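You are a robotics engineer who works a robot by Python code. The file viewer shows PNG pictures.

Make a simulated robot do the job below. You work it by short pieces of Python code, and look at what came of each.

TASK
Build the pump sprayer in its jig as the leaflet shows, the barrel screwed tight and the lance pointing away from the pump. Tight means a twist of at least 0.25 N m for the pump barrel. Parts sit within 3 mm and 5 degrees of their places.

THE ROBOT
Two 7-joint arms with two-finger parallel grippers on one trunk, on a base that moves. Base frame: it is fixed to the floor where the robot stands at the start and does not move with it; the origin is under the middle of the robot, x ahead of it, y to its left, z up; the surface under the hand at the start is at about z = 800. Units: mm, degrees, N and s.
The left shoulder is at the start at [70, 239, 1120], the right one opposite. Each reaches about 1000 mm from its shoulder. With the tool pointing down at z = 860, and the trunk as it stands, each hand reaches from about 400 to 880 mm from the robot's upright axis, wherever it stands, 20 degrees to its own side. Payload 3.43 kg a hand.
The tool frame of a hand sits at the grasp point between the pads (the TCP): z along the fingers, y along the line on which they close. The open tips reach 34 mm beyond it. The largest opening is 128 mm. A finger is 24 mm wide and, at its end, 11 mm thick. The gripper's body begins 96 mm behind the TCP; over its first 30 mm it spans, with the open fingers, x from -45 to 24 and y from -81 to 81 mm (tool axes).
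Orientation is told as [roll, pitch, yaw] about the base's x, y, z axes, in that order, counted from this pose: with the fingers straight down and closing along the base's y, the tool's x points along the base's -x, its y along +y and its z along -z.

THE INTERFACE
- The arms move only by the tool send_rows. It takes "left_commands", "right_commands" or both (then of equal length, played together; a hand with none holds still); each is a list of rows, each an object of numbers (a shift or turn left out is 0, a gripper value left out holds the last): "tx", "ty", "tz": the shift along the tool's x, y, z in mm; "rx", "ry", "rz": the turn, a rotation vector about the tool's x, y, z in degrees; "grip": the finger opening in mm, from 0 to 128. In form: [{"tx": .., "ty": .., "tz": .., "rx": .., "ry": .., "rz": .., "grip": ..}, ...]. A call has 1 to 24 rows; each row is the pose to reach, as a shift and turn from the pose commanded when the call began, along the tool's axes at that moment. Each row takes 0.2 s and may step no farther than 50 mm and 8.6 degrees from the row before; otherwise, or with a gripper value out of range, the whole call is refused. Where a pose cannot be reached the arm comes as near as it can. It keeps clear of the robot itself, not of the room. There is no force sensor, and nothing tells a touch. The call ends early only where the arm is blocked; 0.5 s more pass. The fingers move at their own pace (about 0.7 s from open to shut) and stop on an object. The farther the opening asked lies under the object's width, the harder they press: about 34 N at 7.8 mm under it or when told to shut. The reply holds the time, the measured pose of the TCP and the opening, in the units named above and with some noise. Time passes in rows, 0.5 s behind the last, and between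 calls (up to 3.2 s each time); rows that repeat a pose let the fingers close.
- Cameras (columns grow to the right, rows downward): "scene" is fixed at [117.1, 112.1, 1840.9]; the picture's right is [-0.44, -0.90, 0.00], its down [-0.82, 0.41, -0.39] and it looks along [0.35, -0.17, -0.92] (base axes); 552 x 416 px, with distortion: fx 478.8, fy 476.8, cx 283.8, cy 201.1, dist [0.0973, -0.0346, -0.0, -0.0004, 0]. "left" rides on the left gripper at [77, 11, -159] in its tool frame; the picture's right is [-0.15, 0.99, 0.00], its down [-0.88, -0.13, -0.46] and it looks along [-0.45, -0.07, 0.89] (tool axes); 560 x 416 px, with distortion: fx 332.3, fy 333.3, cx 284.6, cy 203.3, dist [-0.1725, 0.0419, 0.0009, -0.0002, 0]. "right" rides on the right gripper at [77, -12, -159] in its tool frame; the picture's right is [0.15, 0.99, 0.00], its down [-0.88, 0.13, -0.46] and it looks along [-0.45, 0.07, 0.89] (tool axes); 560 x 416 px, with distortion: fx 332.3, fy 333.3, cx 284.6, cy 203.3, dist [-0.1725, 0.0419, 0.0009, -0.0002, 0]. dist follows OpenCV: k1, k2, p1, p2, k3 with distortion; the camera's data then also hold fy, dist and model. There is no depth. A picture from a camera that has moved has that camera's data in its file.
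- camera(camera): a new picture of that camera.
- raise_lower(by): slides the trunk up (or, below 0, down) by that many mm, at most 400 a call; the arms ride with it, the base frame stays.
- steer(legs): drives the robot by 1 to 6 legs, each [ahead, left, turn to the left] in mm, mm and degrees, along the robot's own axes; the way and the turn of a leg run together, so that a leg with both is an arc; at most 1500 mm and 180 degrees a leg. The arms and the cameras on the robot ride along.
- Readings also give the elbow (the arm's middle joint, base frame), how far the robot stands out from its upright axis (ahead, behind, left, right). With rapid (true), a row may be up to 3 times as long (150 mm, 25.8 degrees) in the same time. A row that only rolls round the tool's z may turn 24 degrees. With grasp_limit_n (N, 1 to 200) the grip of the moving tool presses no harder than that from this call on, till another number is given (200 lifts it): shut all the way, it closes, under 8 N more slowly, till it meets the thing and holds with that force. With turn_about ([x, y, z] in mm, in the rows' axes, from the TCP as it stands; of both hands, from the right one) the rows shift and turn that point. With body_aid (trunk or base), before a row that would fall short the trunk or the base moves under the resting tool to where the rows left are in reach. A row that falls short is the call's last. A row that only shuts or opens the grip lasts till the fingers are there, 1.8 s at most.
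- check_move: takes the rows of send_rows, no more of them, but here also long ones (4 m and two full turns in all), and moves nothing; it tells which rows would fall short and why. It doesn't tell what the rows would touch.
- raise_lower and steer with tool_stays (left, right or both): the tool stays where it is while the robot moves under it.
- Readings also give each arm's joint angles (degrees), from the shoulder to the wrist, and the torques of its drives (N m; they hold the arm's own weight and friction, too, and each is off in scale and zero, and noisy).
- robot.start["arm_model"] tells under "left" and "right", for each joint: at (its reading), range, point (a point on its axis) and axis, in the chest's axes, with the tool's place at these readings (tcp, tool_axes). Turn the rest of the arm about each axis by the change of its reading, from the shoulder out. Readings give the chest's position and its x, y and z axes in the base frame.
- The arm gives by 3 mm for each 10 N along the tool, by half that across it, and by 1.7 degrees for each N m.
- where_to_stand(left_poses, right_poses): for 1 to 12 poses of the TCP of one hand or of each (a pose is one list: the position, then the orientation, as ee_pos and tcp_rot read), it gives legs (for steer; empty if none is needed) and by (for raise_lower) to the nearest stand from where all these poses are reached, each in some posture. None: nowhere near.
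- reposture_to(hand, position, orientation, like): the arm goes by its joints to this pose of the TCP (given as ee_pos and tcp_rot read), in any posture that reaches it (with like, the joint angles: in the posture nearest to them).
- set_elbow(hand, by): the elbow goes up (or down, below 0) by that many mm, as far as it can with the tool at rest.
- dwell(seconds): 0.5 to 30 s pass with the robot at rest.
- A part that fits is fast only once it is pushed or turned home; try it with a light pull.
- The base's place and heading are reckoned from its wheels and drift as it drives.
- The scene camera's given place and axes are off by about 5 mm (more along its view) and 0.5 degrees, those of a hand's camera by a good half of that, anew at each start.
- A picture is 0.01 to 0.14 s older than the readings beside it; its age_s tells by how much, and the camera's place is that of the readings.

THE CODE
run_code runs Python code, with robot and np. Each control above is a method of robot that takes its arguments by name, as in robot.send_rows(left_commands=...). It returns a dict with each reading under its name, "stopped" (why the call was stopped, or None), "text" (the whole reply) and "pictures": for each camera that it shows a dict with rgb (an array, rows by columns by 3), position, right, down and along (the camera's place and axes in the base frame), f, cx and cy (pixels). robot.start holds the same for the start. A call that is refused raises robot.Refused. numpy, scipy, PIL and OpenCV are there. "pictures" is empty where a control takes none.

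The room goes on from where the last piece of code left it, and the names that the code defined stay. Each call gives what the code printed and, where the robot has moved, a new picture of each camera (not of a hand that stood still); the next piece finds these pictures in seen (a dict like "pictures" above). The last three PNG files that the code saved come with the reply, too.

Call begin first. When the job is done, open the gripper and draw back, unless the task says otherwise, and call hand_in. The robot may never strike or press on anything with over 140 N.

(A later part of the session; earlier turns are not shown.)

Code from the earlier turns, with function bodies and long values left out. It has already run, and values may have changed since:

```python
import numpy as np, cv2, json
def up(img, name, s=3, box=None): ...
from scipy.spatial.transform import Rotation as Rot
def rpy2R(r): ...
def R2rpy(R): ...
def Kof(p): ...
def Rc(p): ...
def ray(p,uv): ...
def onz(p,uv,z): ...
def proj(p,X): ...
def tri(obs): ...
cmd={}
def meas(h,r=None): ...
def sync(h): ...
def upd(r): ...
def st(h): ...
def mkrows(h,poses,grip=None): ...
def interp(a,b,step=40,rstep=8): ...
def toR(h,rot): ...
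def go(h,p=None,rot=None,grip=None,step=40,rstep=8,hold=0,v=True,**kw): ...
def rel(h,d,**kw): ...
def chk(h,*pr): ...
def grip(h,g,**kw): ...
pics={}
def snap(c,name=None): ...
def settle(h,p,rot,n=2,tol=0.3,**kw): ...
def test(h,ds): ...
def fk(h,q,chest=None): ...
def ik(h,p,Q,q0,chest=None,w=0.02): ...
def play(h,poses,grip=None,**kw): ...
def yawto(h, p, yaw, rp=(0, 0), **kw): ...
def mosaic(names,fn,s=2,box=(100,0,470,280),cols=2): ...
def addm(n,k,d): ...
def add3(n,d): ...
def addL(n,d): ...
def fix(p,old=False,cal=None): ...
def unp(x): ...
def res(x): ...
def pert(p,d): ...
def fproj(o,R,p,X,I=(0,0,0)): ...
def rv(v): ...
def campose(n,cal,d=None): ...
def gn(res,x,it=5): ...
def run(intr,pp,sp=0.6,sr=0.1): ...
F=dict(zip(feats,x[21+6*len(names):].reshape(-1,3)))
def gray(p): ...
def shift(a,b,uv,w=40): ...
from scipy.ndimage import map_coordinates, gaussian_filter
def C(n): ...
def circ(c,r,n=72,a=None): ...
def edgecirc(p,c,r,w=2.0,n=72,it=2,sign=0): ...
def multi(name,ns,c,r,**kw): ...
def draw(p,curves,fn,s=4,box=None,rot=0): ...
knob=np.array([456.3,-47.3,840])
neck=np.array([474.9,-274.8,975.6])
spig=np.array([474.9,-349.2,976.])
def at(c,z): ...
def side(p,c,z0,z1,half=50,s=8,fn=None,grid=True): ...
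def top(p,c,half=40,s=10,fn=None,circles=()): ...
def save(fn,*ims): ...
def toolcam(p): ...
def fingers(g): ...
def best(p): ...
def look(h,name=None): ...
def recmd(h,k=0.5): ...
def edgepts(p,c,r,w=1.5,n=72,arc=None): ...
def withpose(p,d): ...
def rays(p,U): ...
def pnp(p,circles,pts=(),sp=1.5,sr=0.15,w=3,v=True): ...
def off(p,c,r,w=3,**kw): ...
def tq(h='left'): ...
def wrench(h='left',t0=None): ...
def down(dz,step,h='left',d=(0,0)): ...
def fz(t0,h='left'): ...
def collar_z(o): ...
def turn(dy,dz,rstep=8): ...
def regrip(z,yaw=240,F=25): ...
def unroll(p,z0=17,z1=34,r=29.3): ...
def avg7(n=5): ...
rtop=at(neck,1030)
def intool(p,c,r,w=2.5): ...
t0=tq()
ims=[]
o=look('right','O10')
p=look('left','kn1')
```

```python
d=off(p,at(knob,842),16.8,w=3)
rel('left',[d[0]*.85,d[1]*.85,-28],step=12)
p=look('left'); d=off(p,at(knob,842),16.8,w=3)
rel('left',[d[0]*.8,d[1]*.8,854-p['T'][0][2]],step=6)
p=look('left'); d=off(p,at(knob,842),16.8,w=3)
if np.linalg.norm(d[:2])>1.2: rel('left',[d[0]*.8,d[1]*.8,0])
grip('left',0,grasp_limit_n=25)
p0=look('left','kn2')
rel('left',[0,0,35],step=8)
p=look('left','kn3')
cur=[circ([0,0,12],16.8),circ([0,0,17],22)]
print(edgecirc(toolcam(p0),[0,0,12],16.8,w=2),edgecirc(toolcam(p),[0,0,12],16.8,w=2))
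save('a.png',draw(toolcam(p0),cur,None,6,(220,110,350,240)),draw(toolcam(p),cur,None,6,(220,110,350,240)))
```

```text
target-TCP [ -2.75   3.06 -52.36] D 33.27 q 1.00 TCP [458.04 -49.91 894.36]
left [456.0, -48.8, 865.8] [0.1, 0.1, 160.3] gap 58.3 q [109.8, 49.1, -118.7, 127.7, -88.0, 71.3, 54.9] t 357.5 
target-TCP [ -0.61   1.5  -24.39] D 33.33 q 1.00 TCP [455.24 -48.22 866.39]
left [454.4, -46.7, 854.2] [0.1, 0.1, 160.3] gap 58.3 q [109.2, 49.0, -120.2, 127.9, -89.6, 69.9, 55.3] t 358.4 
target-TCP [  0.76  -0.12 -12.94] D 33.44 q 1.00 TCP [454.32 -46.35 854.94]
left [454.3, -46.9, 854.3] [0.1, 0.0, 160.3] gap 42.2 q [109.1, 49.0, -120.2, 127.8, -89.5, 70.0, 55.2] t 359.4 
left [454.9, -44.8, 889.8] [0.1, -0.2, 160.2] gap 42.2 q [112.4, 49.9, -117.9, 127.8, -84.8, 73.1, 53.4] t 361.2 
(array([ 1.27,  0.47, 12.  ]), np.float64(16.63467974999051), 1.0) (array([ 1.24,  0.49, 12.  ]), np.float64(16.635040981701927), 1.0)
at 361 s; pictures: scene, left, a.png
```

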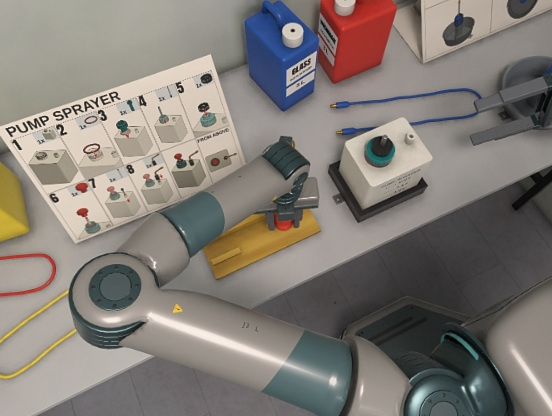

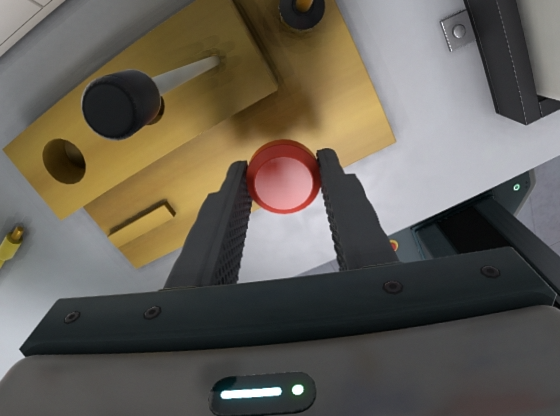

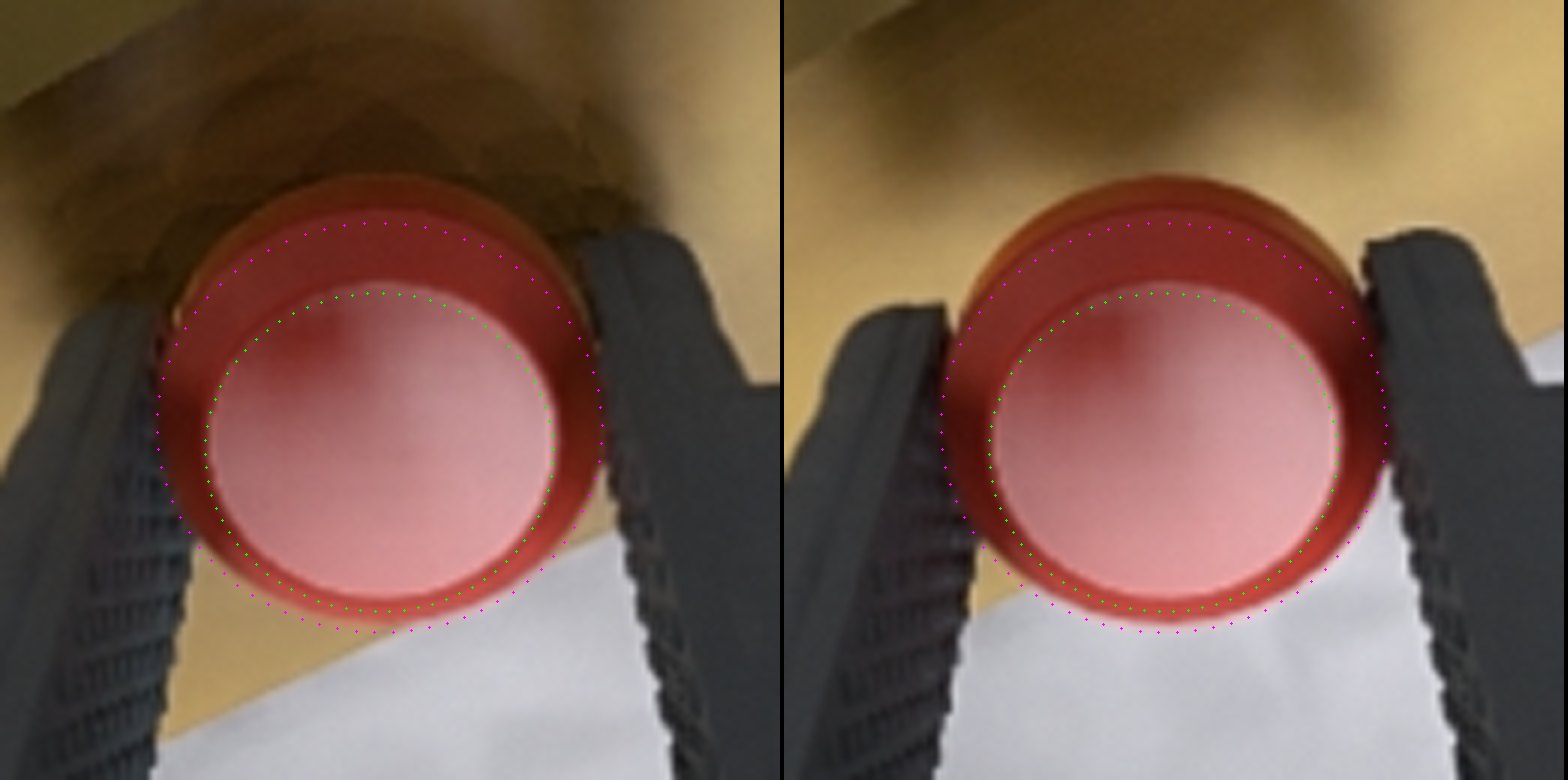

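```python
recmd('left'); yawto('left',[455,-47,1115],155); recmd('left')
yawto('left',[474.4,-274.4,1115],155); recmd('left')
yawto('left',[474.4,-274.4,1084],155,step=12)
p=look('left','kn4'); o=look('right')
intool(p,at(neck,981.5),29.25); intool(p,spig,9); intool(p,spig,3.9); print(edgecirc(toolcam(p),[1,0.5,13],16.8,w=2))
save('a.png',side(o,neck,1010,1080,30,12),draw(p,[circ(rtop,4.5),circ(at(neck,997.5),21),circ(at(neck,981.5),29.25)],None,6,(220,90,350,220)))
```

```text
left [456.1, -49.1, 1115.1] [-0.1, 0.2, 155.1] gap 42.2 q [132.1, 48.0, -106.4, 116.5, -58.8, 92.1, 39.6] t 363.3 
left [472.6, -277.1, 1114.7] [0.0, 0.2, 155.1] gap 42.2 q [129.0, 18.1, -102.8, 104.3, -54.2, 82.3, 54.0] t 365.1 
left [473.0, -275.0, 1084.4] [-0.1, 0.2, 155.1] gap 42.2 q [126.9, 18.6, -104.3, 107.1, -57.1, 79.5, 55.6] t 366.4 
in tool [  1.21   1.34 102.57] D 58.99 q 0.74
in tool [ 33.16  68.71 108.09] D 17.65 q 0.95
in tool [ 33.54  68.65 108.09] D 7.66 q 1.00
(array([ 0.78,  0.37, 13.  ]), np.float64(16.753380043964565), 1.0)
at 366 s; pictures: scene, left, a.png
```

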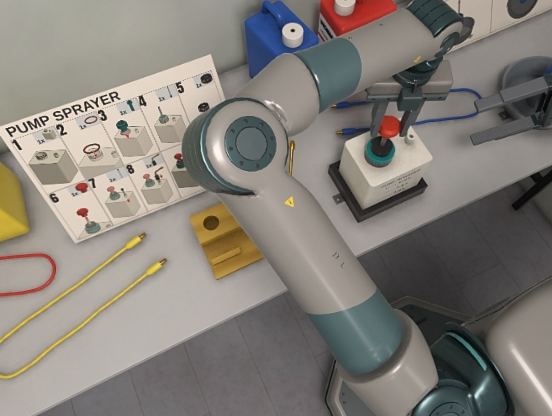

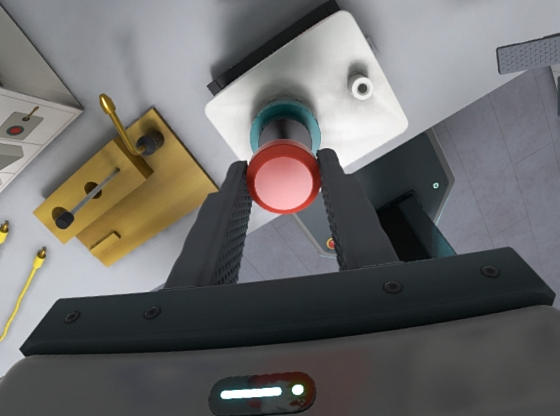

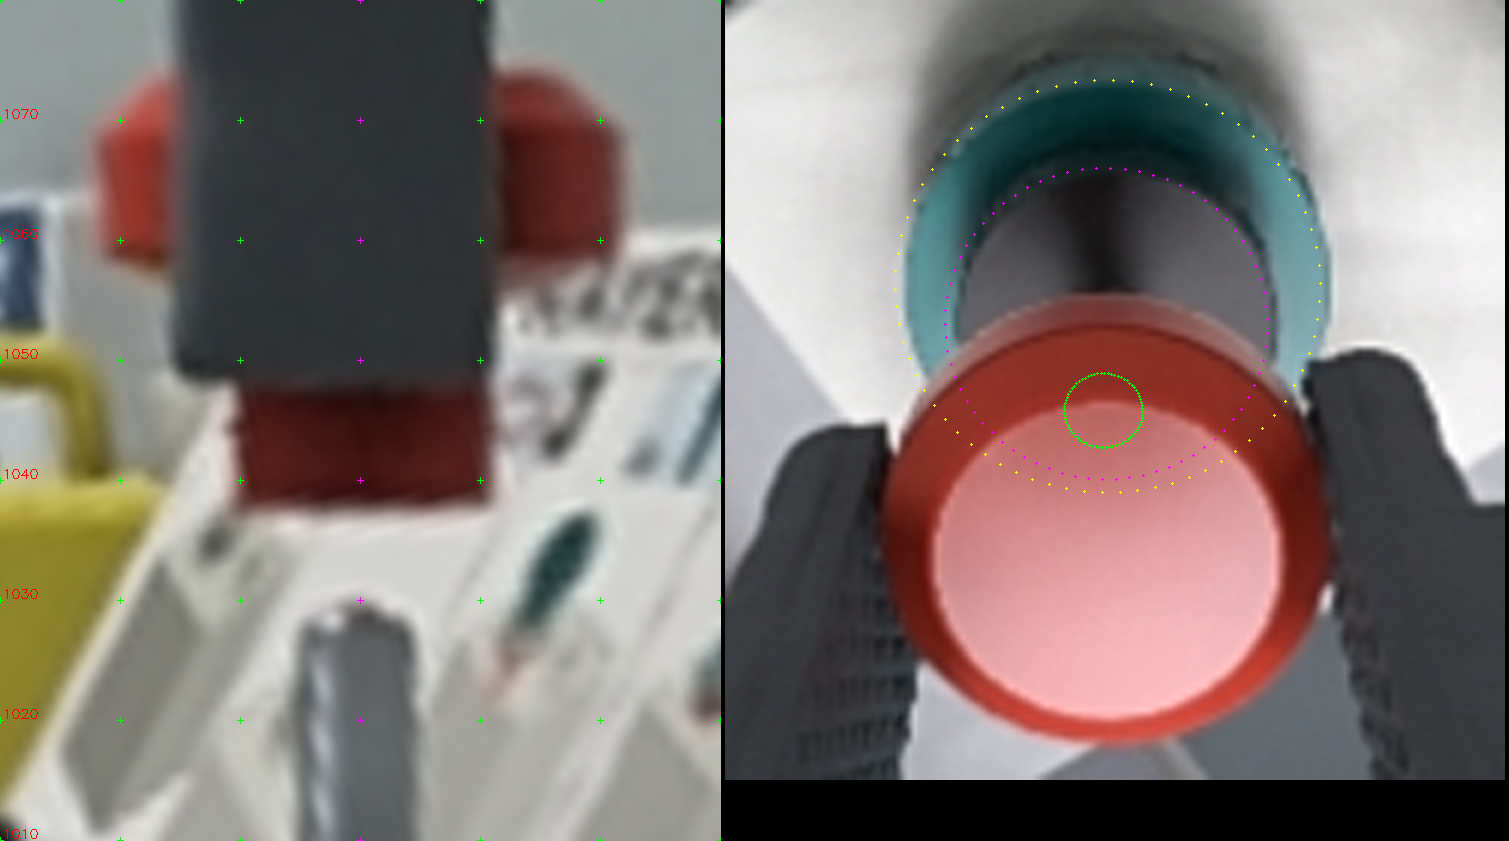

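```python
down(5,3,d=(-0.9,-0.6)); t0=tq()
p=look('left'); o=look('right')
intool(p,at(neck,981.5),29.25); intool(p,spig,3.9)
save('a.png',side(o,neck,1010,1060,25,16))
```

```text
cmd [ 473.5 -275.  1079. ] meas-cmd [-0.5  1.7 -1.4] rot [-0.1, 0.2, 155.1] gap 42.2 tq [18.85  0.17  4.69 -5.    0.13 -0.16  0.22]
in tool [ 1.74  1.12 96.59] D 58.56 q 0.78
in tool [ 33.76  68.3  102.09] D 7.66 q 1.00
at 367 s; pictures: scene, left, a.png
```

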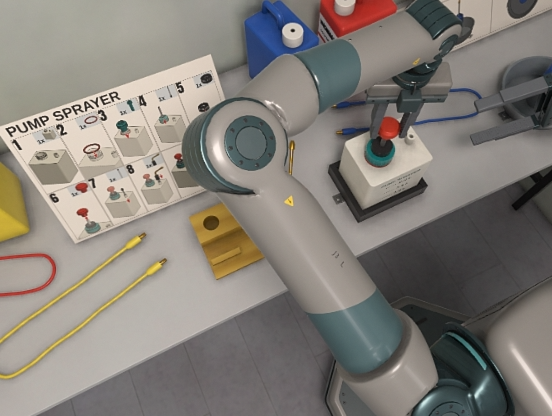

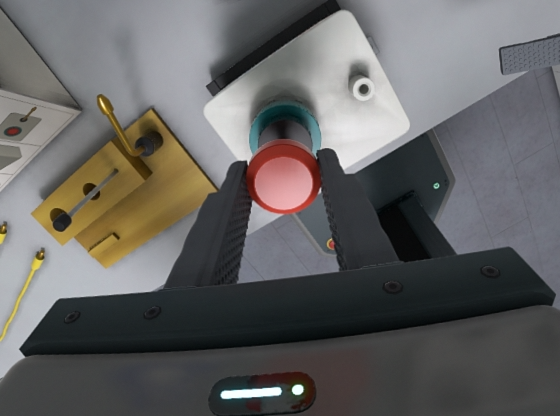

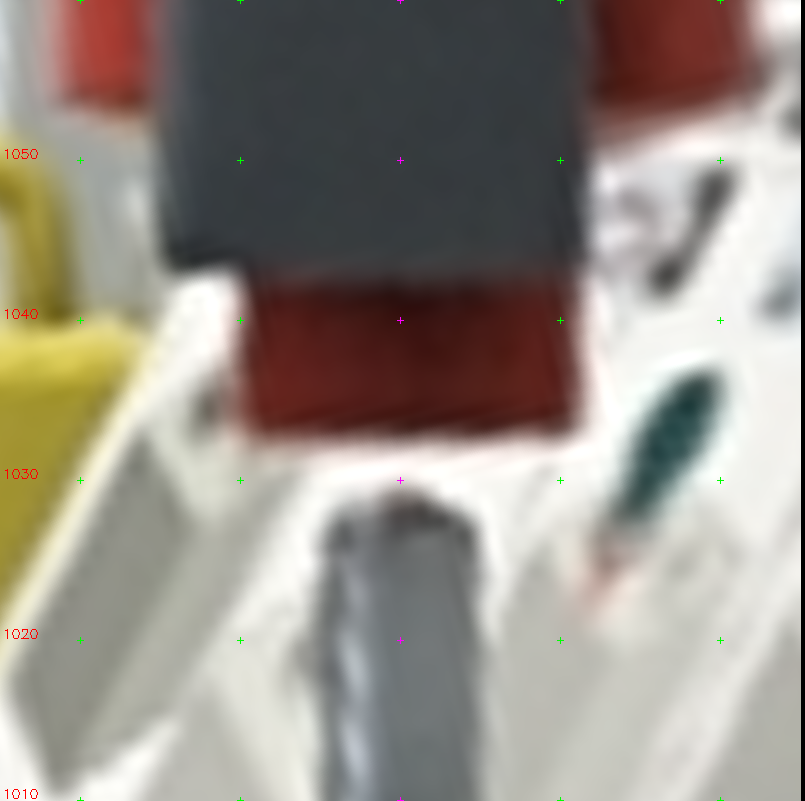

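```python
grip('left',0,grasp_limit_n=34); t0=tq(); ims=[]
down(2,2,d=(-0.7,-0.35))
for i in range(14):
    down(2.5,2.5); f=fz(t0); print('   F',f); ims.append(side(look('right'),neck,990,1070,28,6))
    if f[2]>9: break
save('a.png',*ims[-5:]); p=look('left'); print(edgecirc(toolcam(p),[1,0.5,13],16.8,w=2))
```

```text
left [473.2, -273.1, 1077.7] [-0.1, 0.1, 155.1] gap 42.1 q [126.5, 18.5, -104.5, 107.4, -57.5, 79.2, 55.8] t 367.9 
cmd [ 472.8  -275.35 1077.  ] meas-cmd [-0.9   1.65  0.2 ] rot [-0.1, 0.1, 155.1] gap 42.1 tq [18.8  -0.45  4.7  -5.71  0.2  -0.11  0.22]
cmd [ 472.8  -275.35 1074.5 ] meas-cmd [-0.5   1.25  0.4 ] rot [-0.1, 0.1, 155.1] gap 42.1 tq [18.98 -0.7   4.82 -5.17  0.3  -0.17  0.25]
   F [-0.32 -0.88  1.1 ]
cmd [ 472.8  -275.35 1072.  ] meas-cmd [-1.9   1.05 -0.2 ] rot [-0.1, 0.1, 155.1] gap 42.1 tq [19.29  0.12  4.91 -5.18  0.3  -0.15  0.19]
   F [-0.33 -2.14  0.04]
cmd [ 472.8  -275.35 1069.5 ] meas-cmd [-0.4  -0.25 -1.1 ] rot [-0.1, 0.1, 155.1] gap 42.1 tq [19.3  -0.9   4.38 -5.09  0.15 -0.17  0.23]
   F [-0.44 -1.11  1.21]
cmd [ 472.8  -275.35 1067.  ] meas-cmd [-0.6   1.85 -1.8 ] rot [-0.1, 0.1, 155.1] gap 42.1 tq [19.35 -0.02  4.71 -5.46  0.17 -0.13  0.22]
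   F [-1.04 -1.9   0.27]
cmd [ 472.8  -275.35 1064.5 ] meas-cmd [ 0.8   0.55 -1.5 ] rot [-0.1, 0.1, 155.1] gap 42.1 tq [19.16 -0.7   4.78 -4.58  0.13 -0.15  0.25]
   F [ 0.61 -1.42  0.92]
cmd [ 472.8  -275.35 1062.  ] meas-cmd [-1.7   1.75 -1.9 ] rot [-0.1, 0.1, 155.1] gap 42.1 tq [19.54  0.07  4.38 -5.61  0.17 -0.13  0.2 ]
   F [-1.45 -2.26  0.25]
cmd [ 472.8  -275.35 1059.5 ] meas-cmd [-0.8   1.15 -0.6 ] rot [-0.1, 0.1, 155.1] gap 42.1 tq [19.89 -0.22  4.37 -6.22  0.35  0.1   0.07]
   F [-1.98 -1.88 -0.22]
cmd [ 472.8  -275.35 1057.  ] meas-cmd [-0.6   0.65  1.5 ] rot [-0.1, 0.1, 155.1] gap 42.1 tq [18.22 -1.    4.07 -4.76  0.21 -0.12  0.27]
   F [-0.32 -1.03  3.17]
cmd [ 472.8  -275.35 1054.5 ] meas-cmd [-2.4   1.15  3.5 ] rot [-0.1, 0.3, 155.1] gap 42.1 tq [15.12 -2.17  2.64 -3.89  0.08 -0.06  0.12]
   F [-0.71  0.25  9.96]
(array([ 0.8 ,  0.37, 13.  ]), np.float64(16.75336280670075), 1.0)
at 373 s; pictures: scene, left, a.png
```

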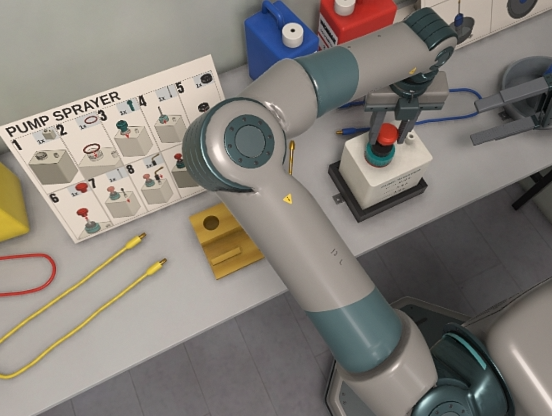

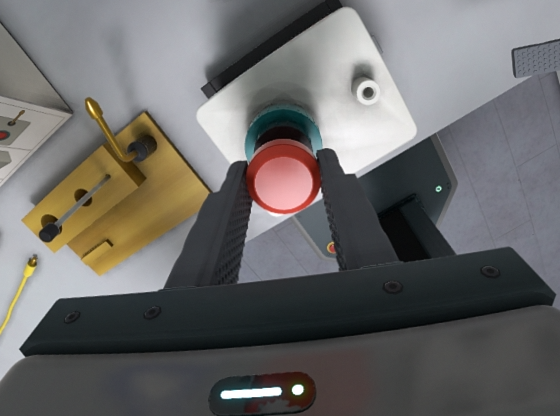

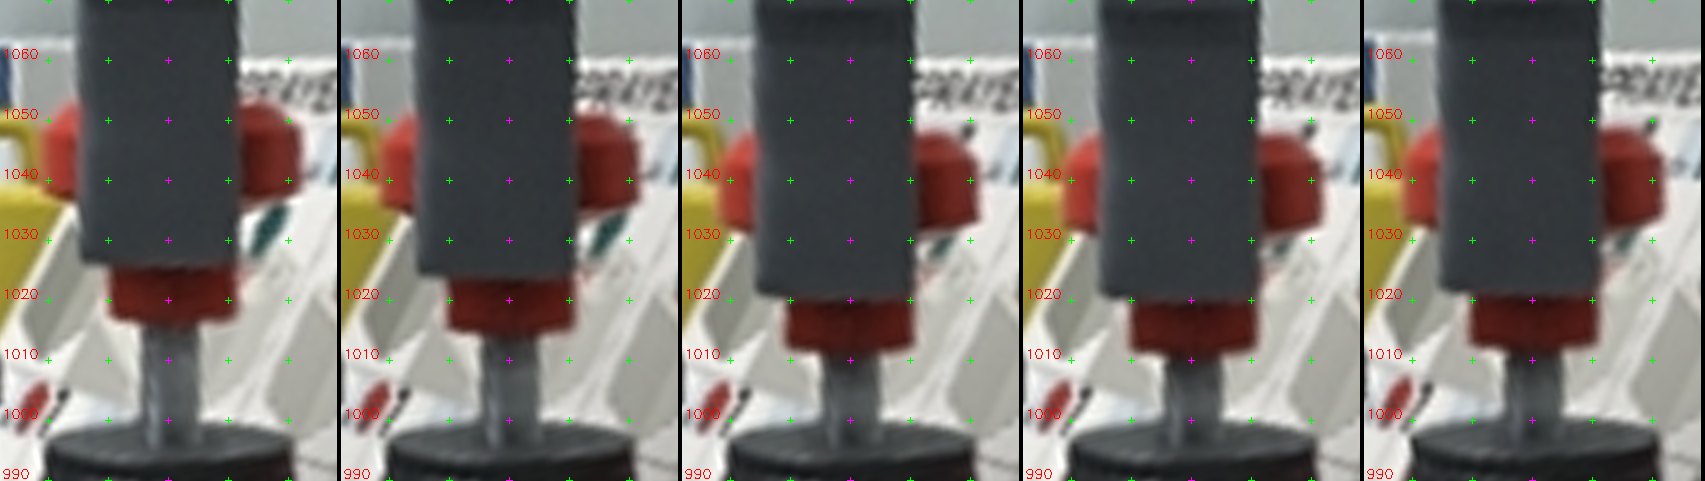

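```python
ims=[]
for z in (1052,1049.5,1057,1060.5):
    down(cmd['left'][0][2]-z,2.5); print('   F',fz(t0)); ims.append(side(look('right'),neck,960,1060,32,7))
    print(edgecirc(toolcam(snap('left')),[1,0.5,13],16.8,w=2))
save('a.png',*ims)
```

```text
cmd [ 472.8  -275.35 1052.  ] meas-cmd [-0.8   1.45  6.4 ] rot [0.0, 0.1, 155.1] gap 42.1 tq [14.39 -2.43  1.38 -2.38 -0.07 -0.27 -0.02]
   F [ 0.72 -0.9  12.51]
(array([ 0.8 ,  0.38, 13.  ]), np.float64(16.756324980976057), 1.0)
cmd [ 472.8  -275.35 1049.5 ] meas-cmd [-1.2   1.45  8.9 ] rot [0.0, 0.3, 155.1] gap 42.1 tq [13.5  -2.41  0.83 -0.93  0.12 -0.34  0.19]
   F [ 2.81 -2.01 14.28]
(array([ 0.82,  0.37, 13.  ]), np.float64(16.764365061623533), 1.0)
cmd [ 472.8  -275.35 1057.  ] meas-cmd [0.9  1.75 1.2 ] rot [0.1, 0.1, 155.1] gap 42.1 tq [18.34 -1.15  3.78 -4.37  0.12  0.28  0.09]
   F [ 0.41 -1.88  3.22]
(array([ 0.81,  0.37, 13.  ]), np.float64(16.76423117969787), 1.0)
cmd [ 472.8  -275.35 1060.5 ] meas-cmd [ 0.4   0.45 -1.6 ] rot [-0.1, 0.0, 155.0] gap 42.1 tq [19.95 -0.67  5.3  -5.71  0.27  0.01  0.17]
   F [-0.52 -0.78 -0.9 ]
(array([ 0.8 ,  0.37, 13.  ]), np.float64(16.765453445361125), 1.0)
at 376 s; pictures: scene, a.png
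```

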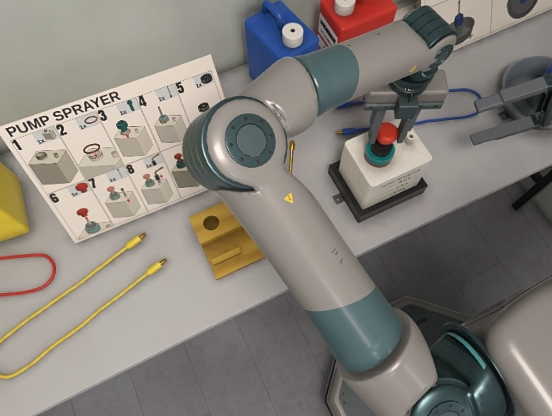

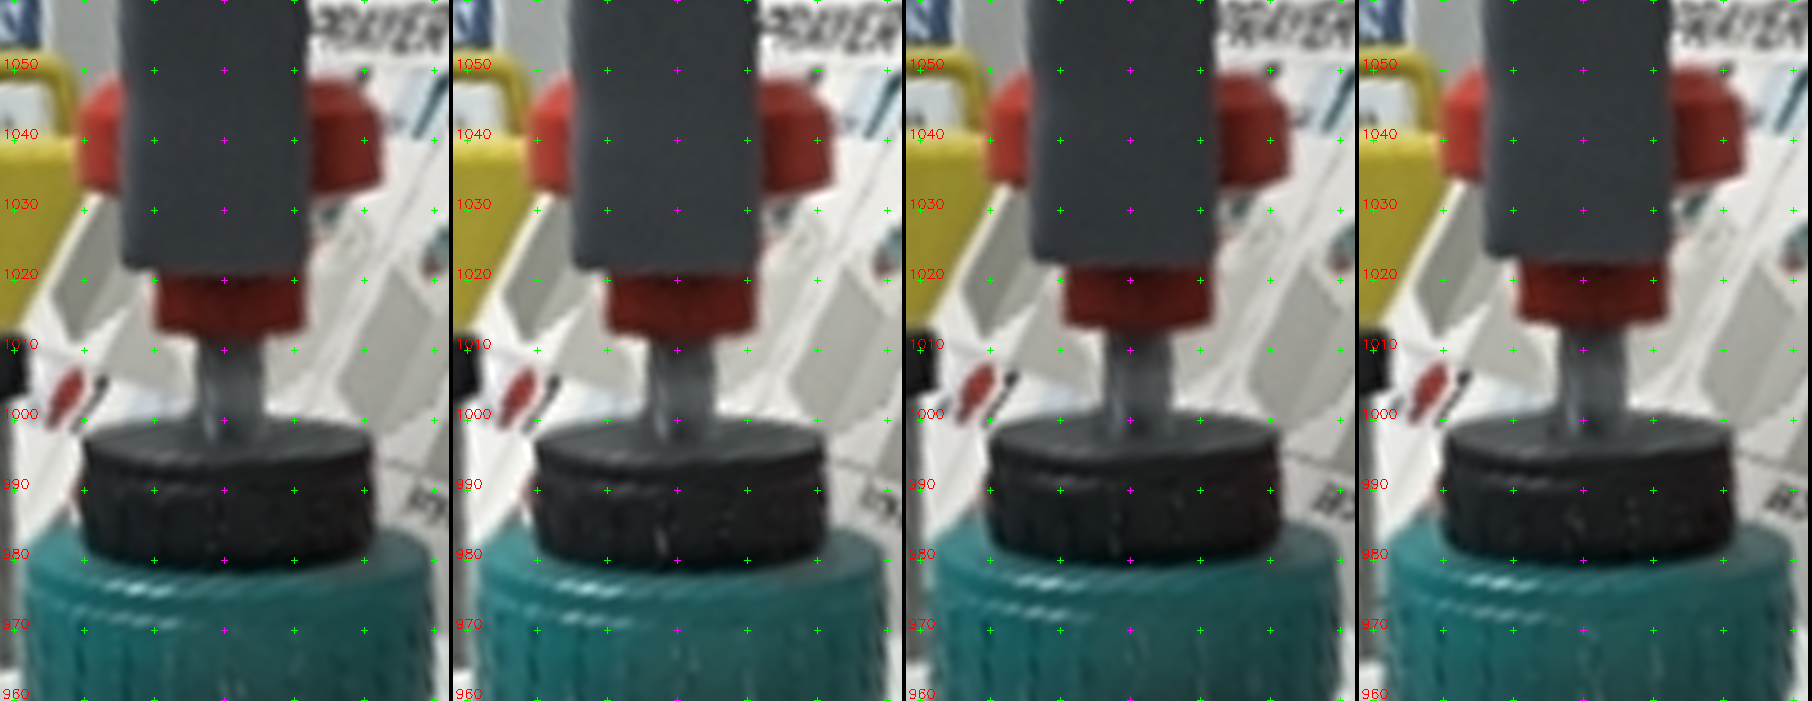

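```python
def track(o1,o2,items):
    for nm,X,w in items:
        uv=proj(o1,X)[0]; sh=shift(o1,o2,uv,w); up1=proj(o1,np.array(X)+[0,0,1])[0]-uv
        print('   ',nm,'dz %.2f'%(sh@up1/(up1@up1)),end='')
    print()
u=np.array([0.91,-0.41,0])
items=[('knob',at(neck,1040)+20*u,7),('cap',at(neck,990),20),('spigot',at(spig,968),14),('jig',F['jFR'],14)]
down(2.5,2.5); oa=look('right')
for z in (1060.5,1062):
    down(cmd['left'][0][2]-z,2); print('   F',fz(t0)); ob=look('right'); track(oa,ob,items)
```

```text
cmd [ 472.8  -275.35 1058.  ] meas-cmd [1.4  1.15 0.  ] rot [0.0, 0.0, 155.0] gap 42.1 tq [19.09 -0.37  5.02 -6.05  0.15  0.01  0.16]
cmd [ 472.8  -275.35 1060.5 ] meas-cmd [-0.5   1.75 -2.1 ] rot [0.0, 0.0, 155.0] gap 42.1 tq [19.87 -0.46  5.37 -5.37  0.27  0.07  0.18]
   F [ 0.09 -1.32 -1.  ]
    knob dz 1.08    cap dz 0.13    spigot dz 0.21    jig dz -0.02
cmd [ 472.8  -275.35 1062.  ] meas-cmd [-0.5   1.25 -0.3 ] rot [0.0, 0.1, 155.0] gap 42.1 tq [20.81  0.14  4.92 -4.3   0.22  0.1   0.17]
   F [ 1.93 -3.82 -2.37]
    knob dz 2.79    cap dz 0.05    spigot dz 0.14    jig dz -0.08
at 378 s; pictures: scene
```

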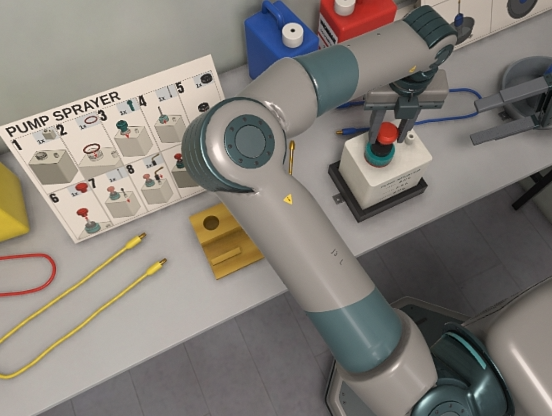

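```python
def centre(o,c,z0,z1,r,w=2.0):
    s=20; img=side(o,c,z0,z1,30,s,grid=False).astype(float).mean(0); g=np.linalg.norm(np.gradient(gaussian_filter(img,(4,0)),axis=0),axis=1); a=np.arange(len(g))/s-30; e=[]
    for x0 in r:
        m=np.abs(a-x0)<w; gg=g[m]-0.4*g[m].max(); gg[gg<0]=0; e.append((a[m]*gg).sum()/gg.sum())
    return np.mean(e),e[1]-e[0]
def playtest(o):
    cs,ws=centre(o,neck,1014,1019,(-10.2,11.2),2.5); cr,wr=centre(o,neck,1004,1009,(cs-4.75,cs+4.75),1.6); cc,wc=centre(o,neck,989,995,(-20.5,21.5),2.5)
    print('   stem %.2f (w %.1f) rod %.2f (w %.1f) cap %.2f  stem-rod %.2f rod-cap %.2f'%(cs,ws,cr,wr,cc,cs-cr,cr-cc))
down(4,2); c0=cmd['left'][0].copy(); ims=[]
for k in (0,-1.2,-2.4,0,1.2,0):
    go('left',c0+k*u,v=False,hold=1); o=look('right'); print(k,fz(t0)); playtest(o); ims.append(side(o,neck,985,1030,24,8))
save('a.png',ims[0],ims[2],ims[4])
```

```text
cmd [ 472.8  -275.35 1058.  ] meas-cmd [0.4  2.05 1.6 ] rot [-0.1, 0.1, 155.0] gap 42.1 tq [19.04 -0.41  4.45 -4.91  0.29  0.06  0.06]
0 [-0.63 -1.63  1.99]
   stem 0.65 (w 21.3) rod 0.46 (w 9.9) cap 0.50  stem-rod 0.19 rod-cap -0.04
-1.2 [ 1.84 -3.38  1.41]
   stem -0.20 (w 21.5) rod -0.30 (w 9.9) cap 0.38  stem-rod 0.10 rod-cap -0.67
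-2.4 [ 3.29 -3.21  2.05]
   stem -0.91 (w 21.4) rod -1.00 (w 9.8) cap -0.26  stem-rod 0.09 rod-cap -0.74
0 [ 1.26 -1.35  1.82]
   stem 0.42 (w 21.5) rod 0.23 (w 10.0) cap 0.17  stem-rod 0.20 rod-cap 0.05
1.2 [-1.59 -2.12  1.93]
   stem 0.77 (w 21.3) rod 0.62 (w 9.9) cap 0.08  stem-rod 0.15 rod-cap 0.54
0 [-0.93 -1.48  3.03]
   stem 0.84 (w 21.4) rod 0.64 (w 10.0) cap 0.11  stem-rod 0.19 rod-cap 0.53
at 382 s; pictures: scene, left, a.png
```

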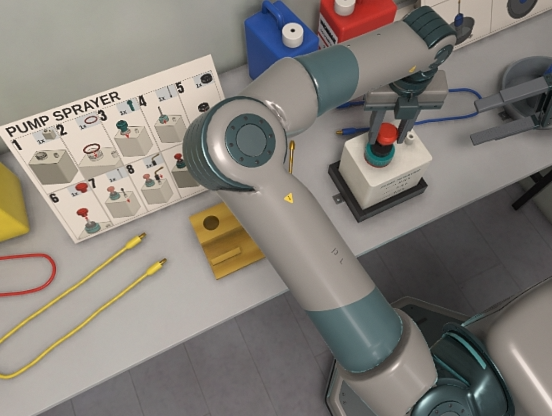

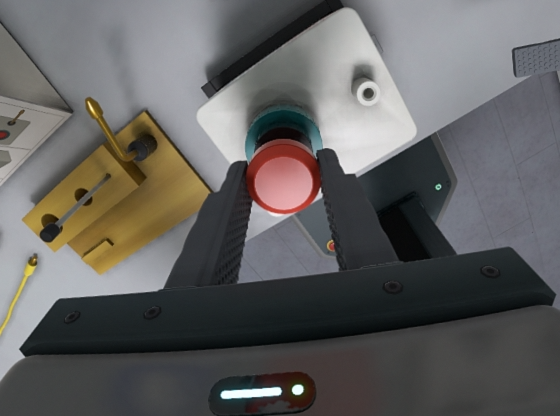

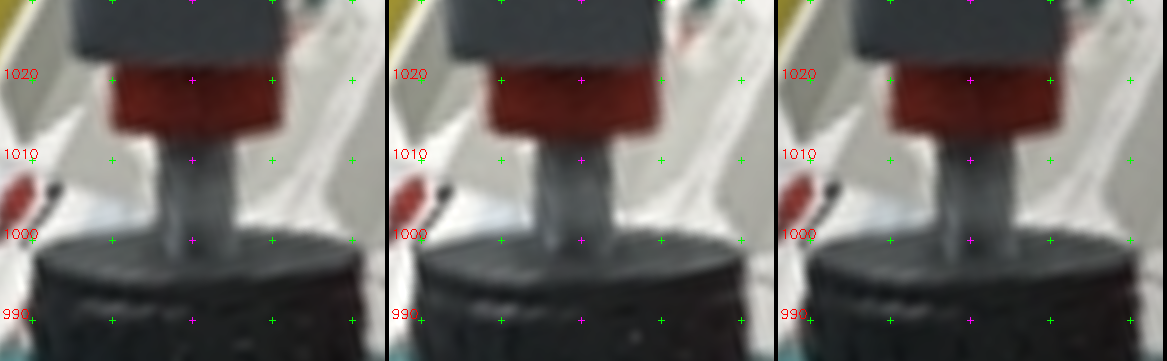

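```python
go('left',c0-0.5*u+[0,0,-2],v=False); print(fz(t0)); down(-1.5,2)
grip('left',60)
rel('left',[0,0,55],step=15)
o=look('right','O11'); playtest(o); p=look('left','kn5')
print(edgecirc(p,spig,3.9,w=2,it=3),edgecirc(p,spig,8.9,w=2,it=3))
side(o,neck,935,1060,60,7,'a.png')
recmd('left'); tube=np.array([531,-42.6,981.5])
yawto('left',[531,-43,1112],155,grip=32); recmd('left')
yawto('left',[531,-43,1030],155,step=25)
p=look('left','tb1'); d=off(p,tube,6.5,w=2.5); d=off(p,np.array([534.5,-38.5,838]),3.5,w=2.5)
save('b.png',top(p,tube,15,25,None,(6,7)),draw(p,[circ(tube,7),circ(tube-[0,0,14],7),circ([534.5,-38.5,838],3.5)],None,6,(230,80,340,200)))
```

```text
[ 1.16 -0.84  4.85]
cmd [ 472.35 -275.15 1057.5 ] meas-cmd [-0.35  0.95  0.2 ] rot [-0.1, 0.0, 155.0] gap 42.1 tq [17.18 -1.14  3.3  -4.46  0.48 -0.05  0.16]
left [473.0, -273.0, 1056.0] [-0.1, -0.2, 155.0] gap 60.1 q [125.2, 18.3, -105.9, 108.9, -59.1, 77.1, 56.8] t 383.0 
left [472.1, -274.8, 1112.8] [-0.1, -0.1, 155.0] gap 60.1 q [128.4, 18.4, -102.5, 104.6, -54.6, 82.7, 54.3] t 384.3 
   stem -0.23 (w 21.5) rod -0.29 (w 9.9) cap 0.14  stem-rod 0.06 rod-cap -0.43
(array([ 474.6 , -348.48,  976.  ]), np.float64(3.8660650302313893), 1.0) (array([ 474.35, -348.33,  976.  ]), np.float64(8.797392482405408), 0.9253731343283582)
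left [532.0, -38.9, 1110.4] [0.1, -0.1, 155.1] gap 32.3 q [127.9, 43.8, -108.2, 103.4, -62.1, 92.9, 30.4] t 386.0 
left [530.1, -43.7, 1030.8] [-0.2, 0.0, 155.0] gap 32.3 q [122.4, 45.2, -111.2, 109.7, -68.4, 85.3, 33.9] t 387.4 
target-TCP [  0.68   0.25 -49.36] D 14.13 q 0.92 TCP [ 529.71  -43.02 1030.86]
target-TCP [   4.77    4.23 -192.86] D 7.78 q 0.91 TCP [ 529.71  -43.02 1030.86]
at 387 s; pictures: scene, left, a.png, b.png
```

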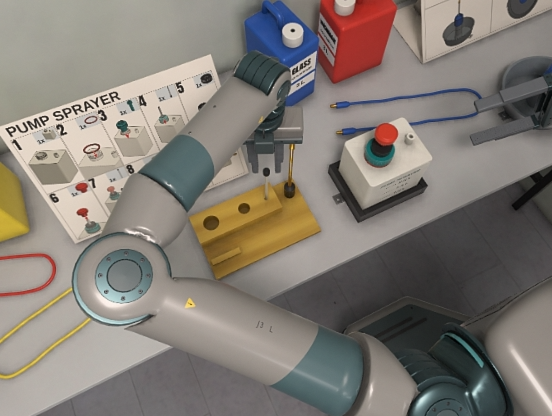

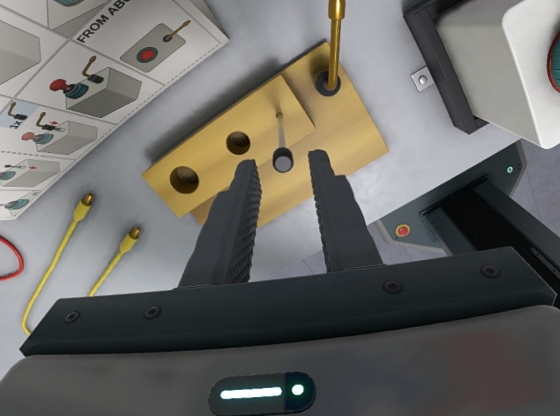

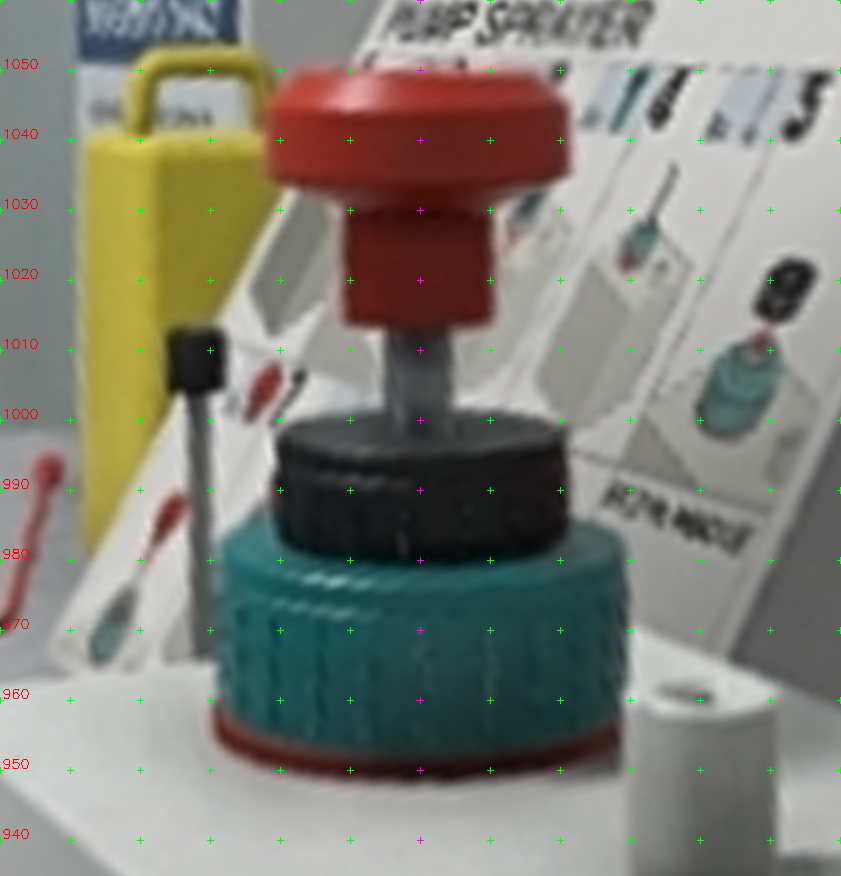

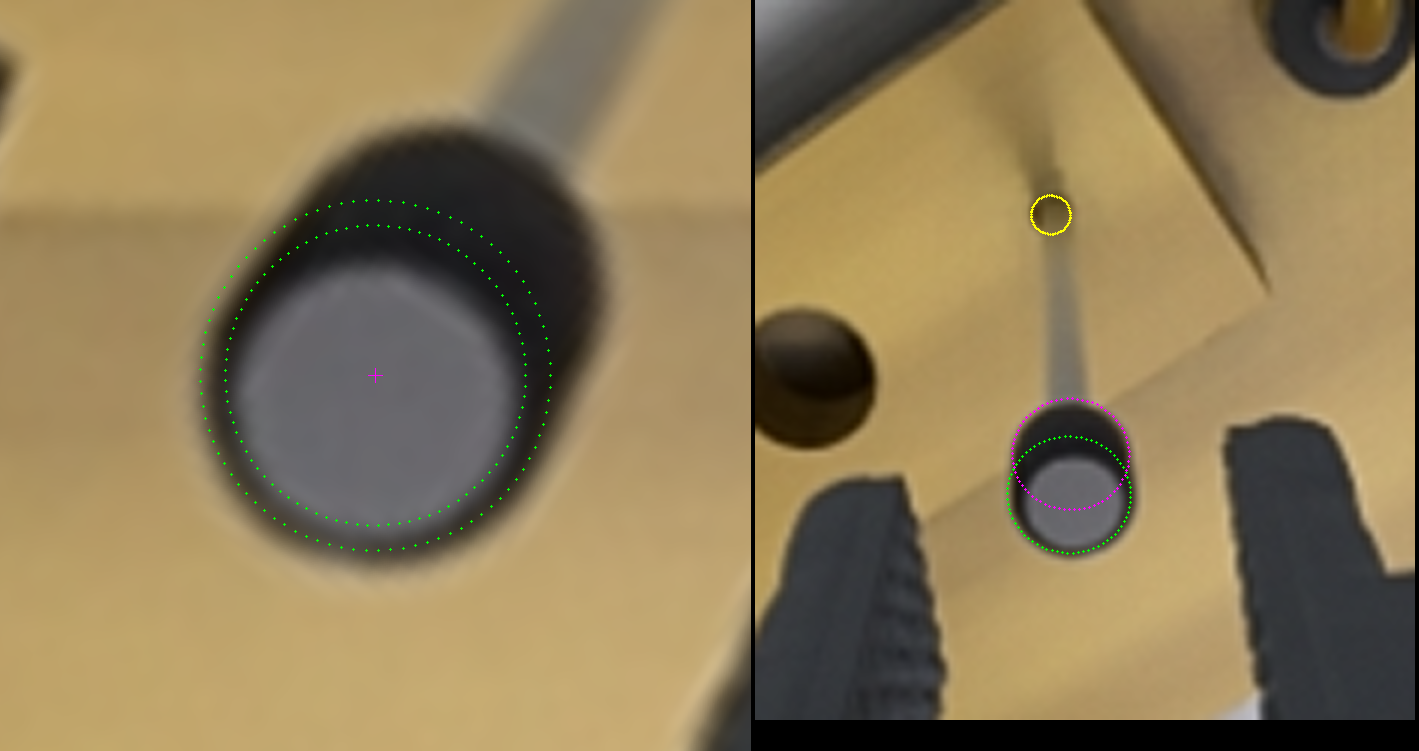

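```python
dh=off(p,at(tube,983),5.5,w=2); head=p['T'][0]+dh; hole=np.array([534.5,-38.8,838]); a=(head-hole)/np.linalg.norm(head-hole); print(a)
ax=np.cross([0,0,1],a); Rt=Rot.from_rotvec(ax/np.linalg.norm(ax)*np.arccos(a[2])).as_matrix()
Qv=cmd['left'][1].copy(); Qt=Rt@Qv
go('left',cmd['left'][0]+dh+a*22,Qt,step=10)
p=look('left'); dh=off(p,at(head,983),5.5,w=2); v=p['T'][1].T@dh; print('head in tool',v)
e=p['T'][1]@np.array([v[0],v[1]-0.4,v[2]-22])
if np.linalg.norm(e)>0.9: rel('left',e*0.85)
p=look('left','tb2')
cur=[circ([0,0.4,22],5.5),circ([0,0.4,36],7),circ([0,0.4,167],3.5)]
a1=draw(toolcam(p),cur,None,8,(245,95,325,195))
grip('left',0,grasp_limit_n=20)
p=look('left','tb3'); a2=draw(toolcam(p),cur,None,8,(245,95,325,195))
save('a.png',a1,a2)
```

```text
target-TCP [  0.02   0.52 -47.86] D 11.99 q 0.78 TCP [ 529.71  -43.02 1030.86]
[-0.03 -0.03  1.  ]
left [529.1, -43.0, 1004.6] [-1.9, 1.1, 155.0] gap 32.3 q [120.7, 45.3, -112.2, 112.5, -72.6, 83.0, 36.6] t 388.5 
target-TCP [  0.3    0.68 -21.58] D 11.93 q 0.81 TCP [ 529.53  -43.84 1004.58]
head in tool [-0.42  0.   21.59]
left [530.8, -44.0, 1005.3] [-2.1, 1.2, 155.0] gap 12.9 q [120.7, 45.3, -112.1, 112.4, -72.6, 83.0, 36.5] t 389.5
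at 389 s; pictures: scene, left, a.png
```

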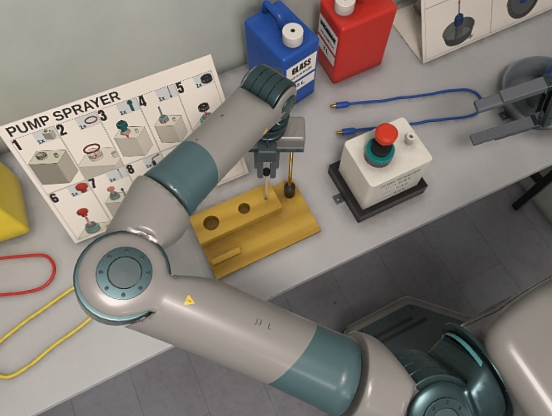

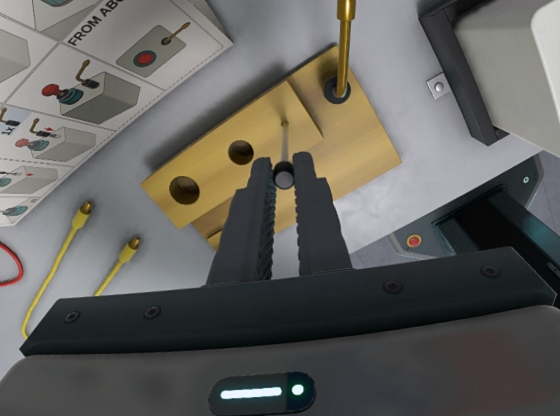

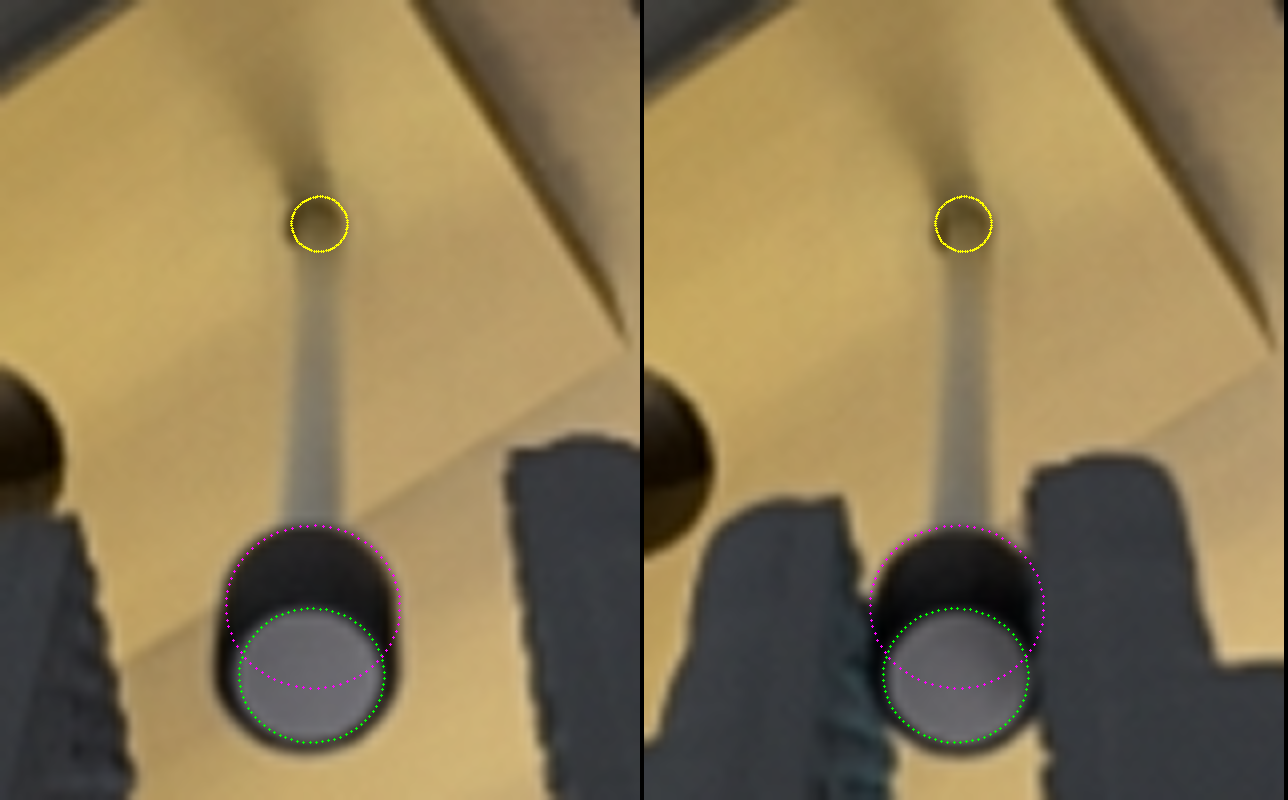

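```python
rel('left',a*45,step=6)
p=look('left','tb4'); a1=draw(toolcam(p),cur+[circ([0,0.4,197],3)],None,8,(245,95,325,195))
go('left',cmd['left'][0]+[0,0,30],Qv); recmd('left')
yawto('left',[535,-50,1205],148); recmd('left')
yawto('left',[540,-349,1205],148); recmd('left')
yawto('left',[475,-349,1205],148,step=25); recmd('left')
yawto('left',[475,-349,1186],148,step=10)
p=look('left','tb5'); o=look('right','O12')
save('a.png',a1,draw(toolcam(p),cur+[circ([0,0.4,197],3)],None,8,(245,95,325,195)))
save('b.png',side(o,spig,950,1180,25,5),side(o,spig,960,1010,20,20))
```

```text
left [528.8, -44.4, 1050.0] [-2.0, 1.0, 155.1] gap 13.0 q [124.6, 44.7, -110.8, 110.2, -68.3, 86.6, 34.9] t 391.5 
left [527.4, -44.8, 1079.6] [0.0, 0.0, 155.0] gap 13.0 q [125.9, 44.3, -108.9, 106.5, -64.1, 89.9, 32.5] t 392.2 
left [534.2, -50.8, 1203.5] [-0.2, 0.0, 147.9] gap 13.0 q [133.2, 38.9, -104.8, 92.8, -56.7, 101.8, 20.3] t 393.6 
left [539.7, -350.3, 1206.9] [-0.1, 0.2, 148.1] gap 13.0 q [130.2, 4.6, -100.5, 74.2, -50.1, 95.0, 35.0] t 395.8 
left [473.8, -348.8, 1205.8] [0.2, -0.1, 148.0] gap 13.0 q [133.1, 7.9, -98.1, 86.5, -47.3, 91.5, 43.6] t 397.0 
left [476.2, -348.4, 1186.7] [0.2, -0.1, 148.0] gap 13.0 q [132.7, 8.2, -99.7, 88.9, -47.7, 88.8, 44.1] t 398.0
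at 398 s; pictures: scene, left, a.png, b.png
```

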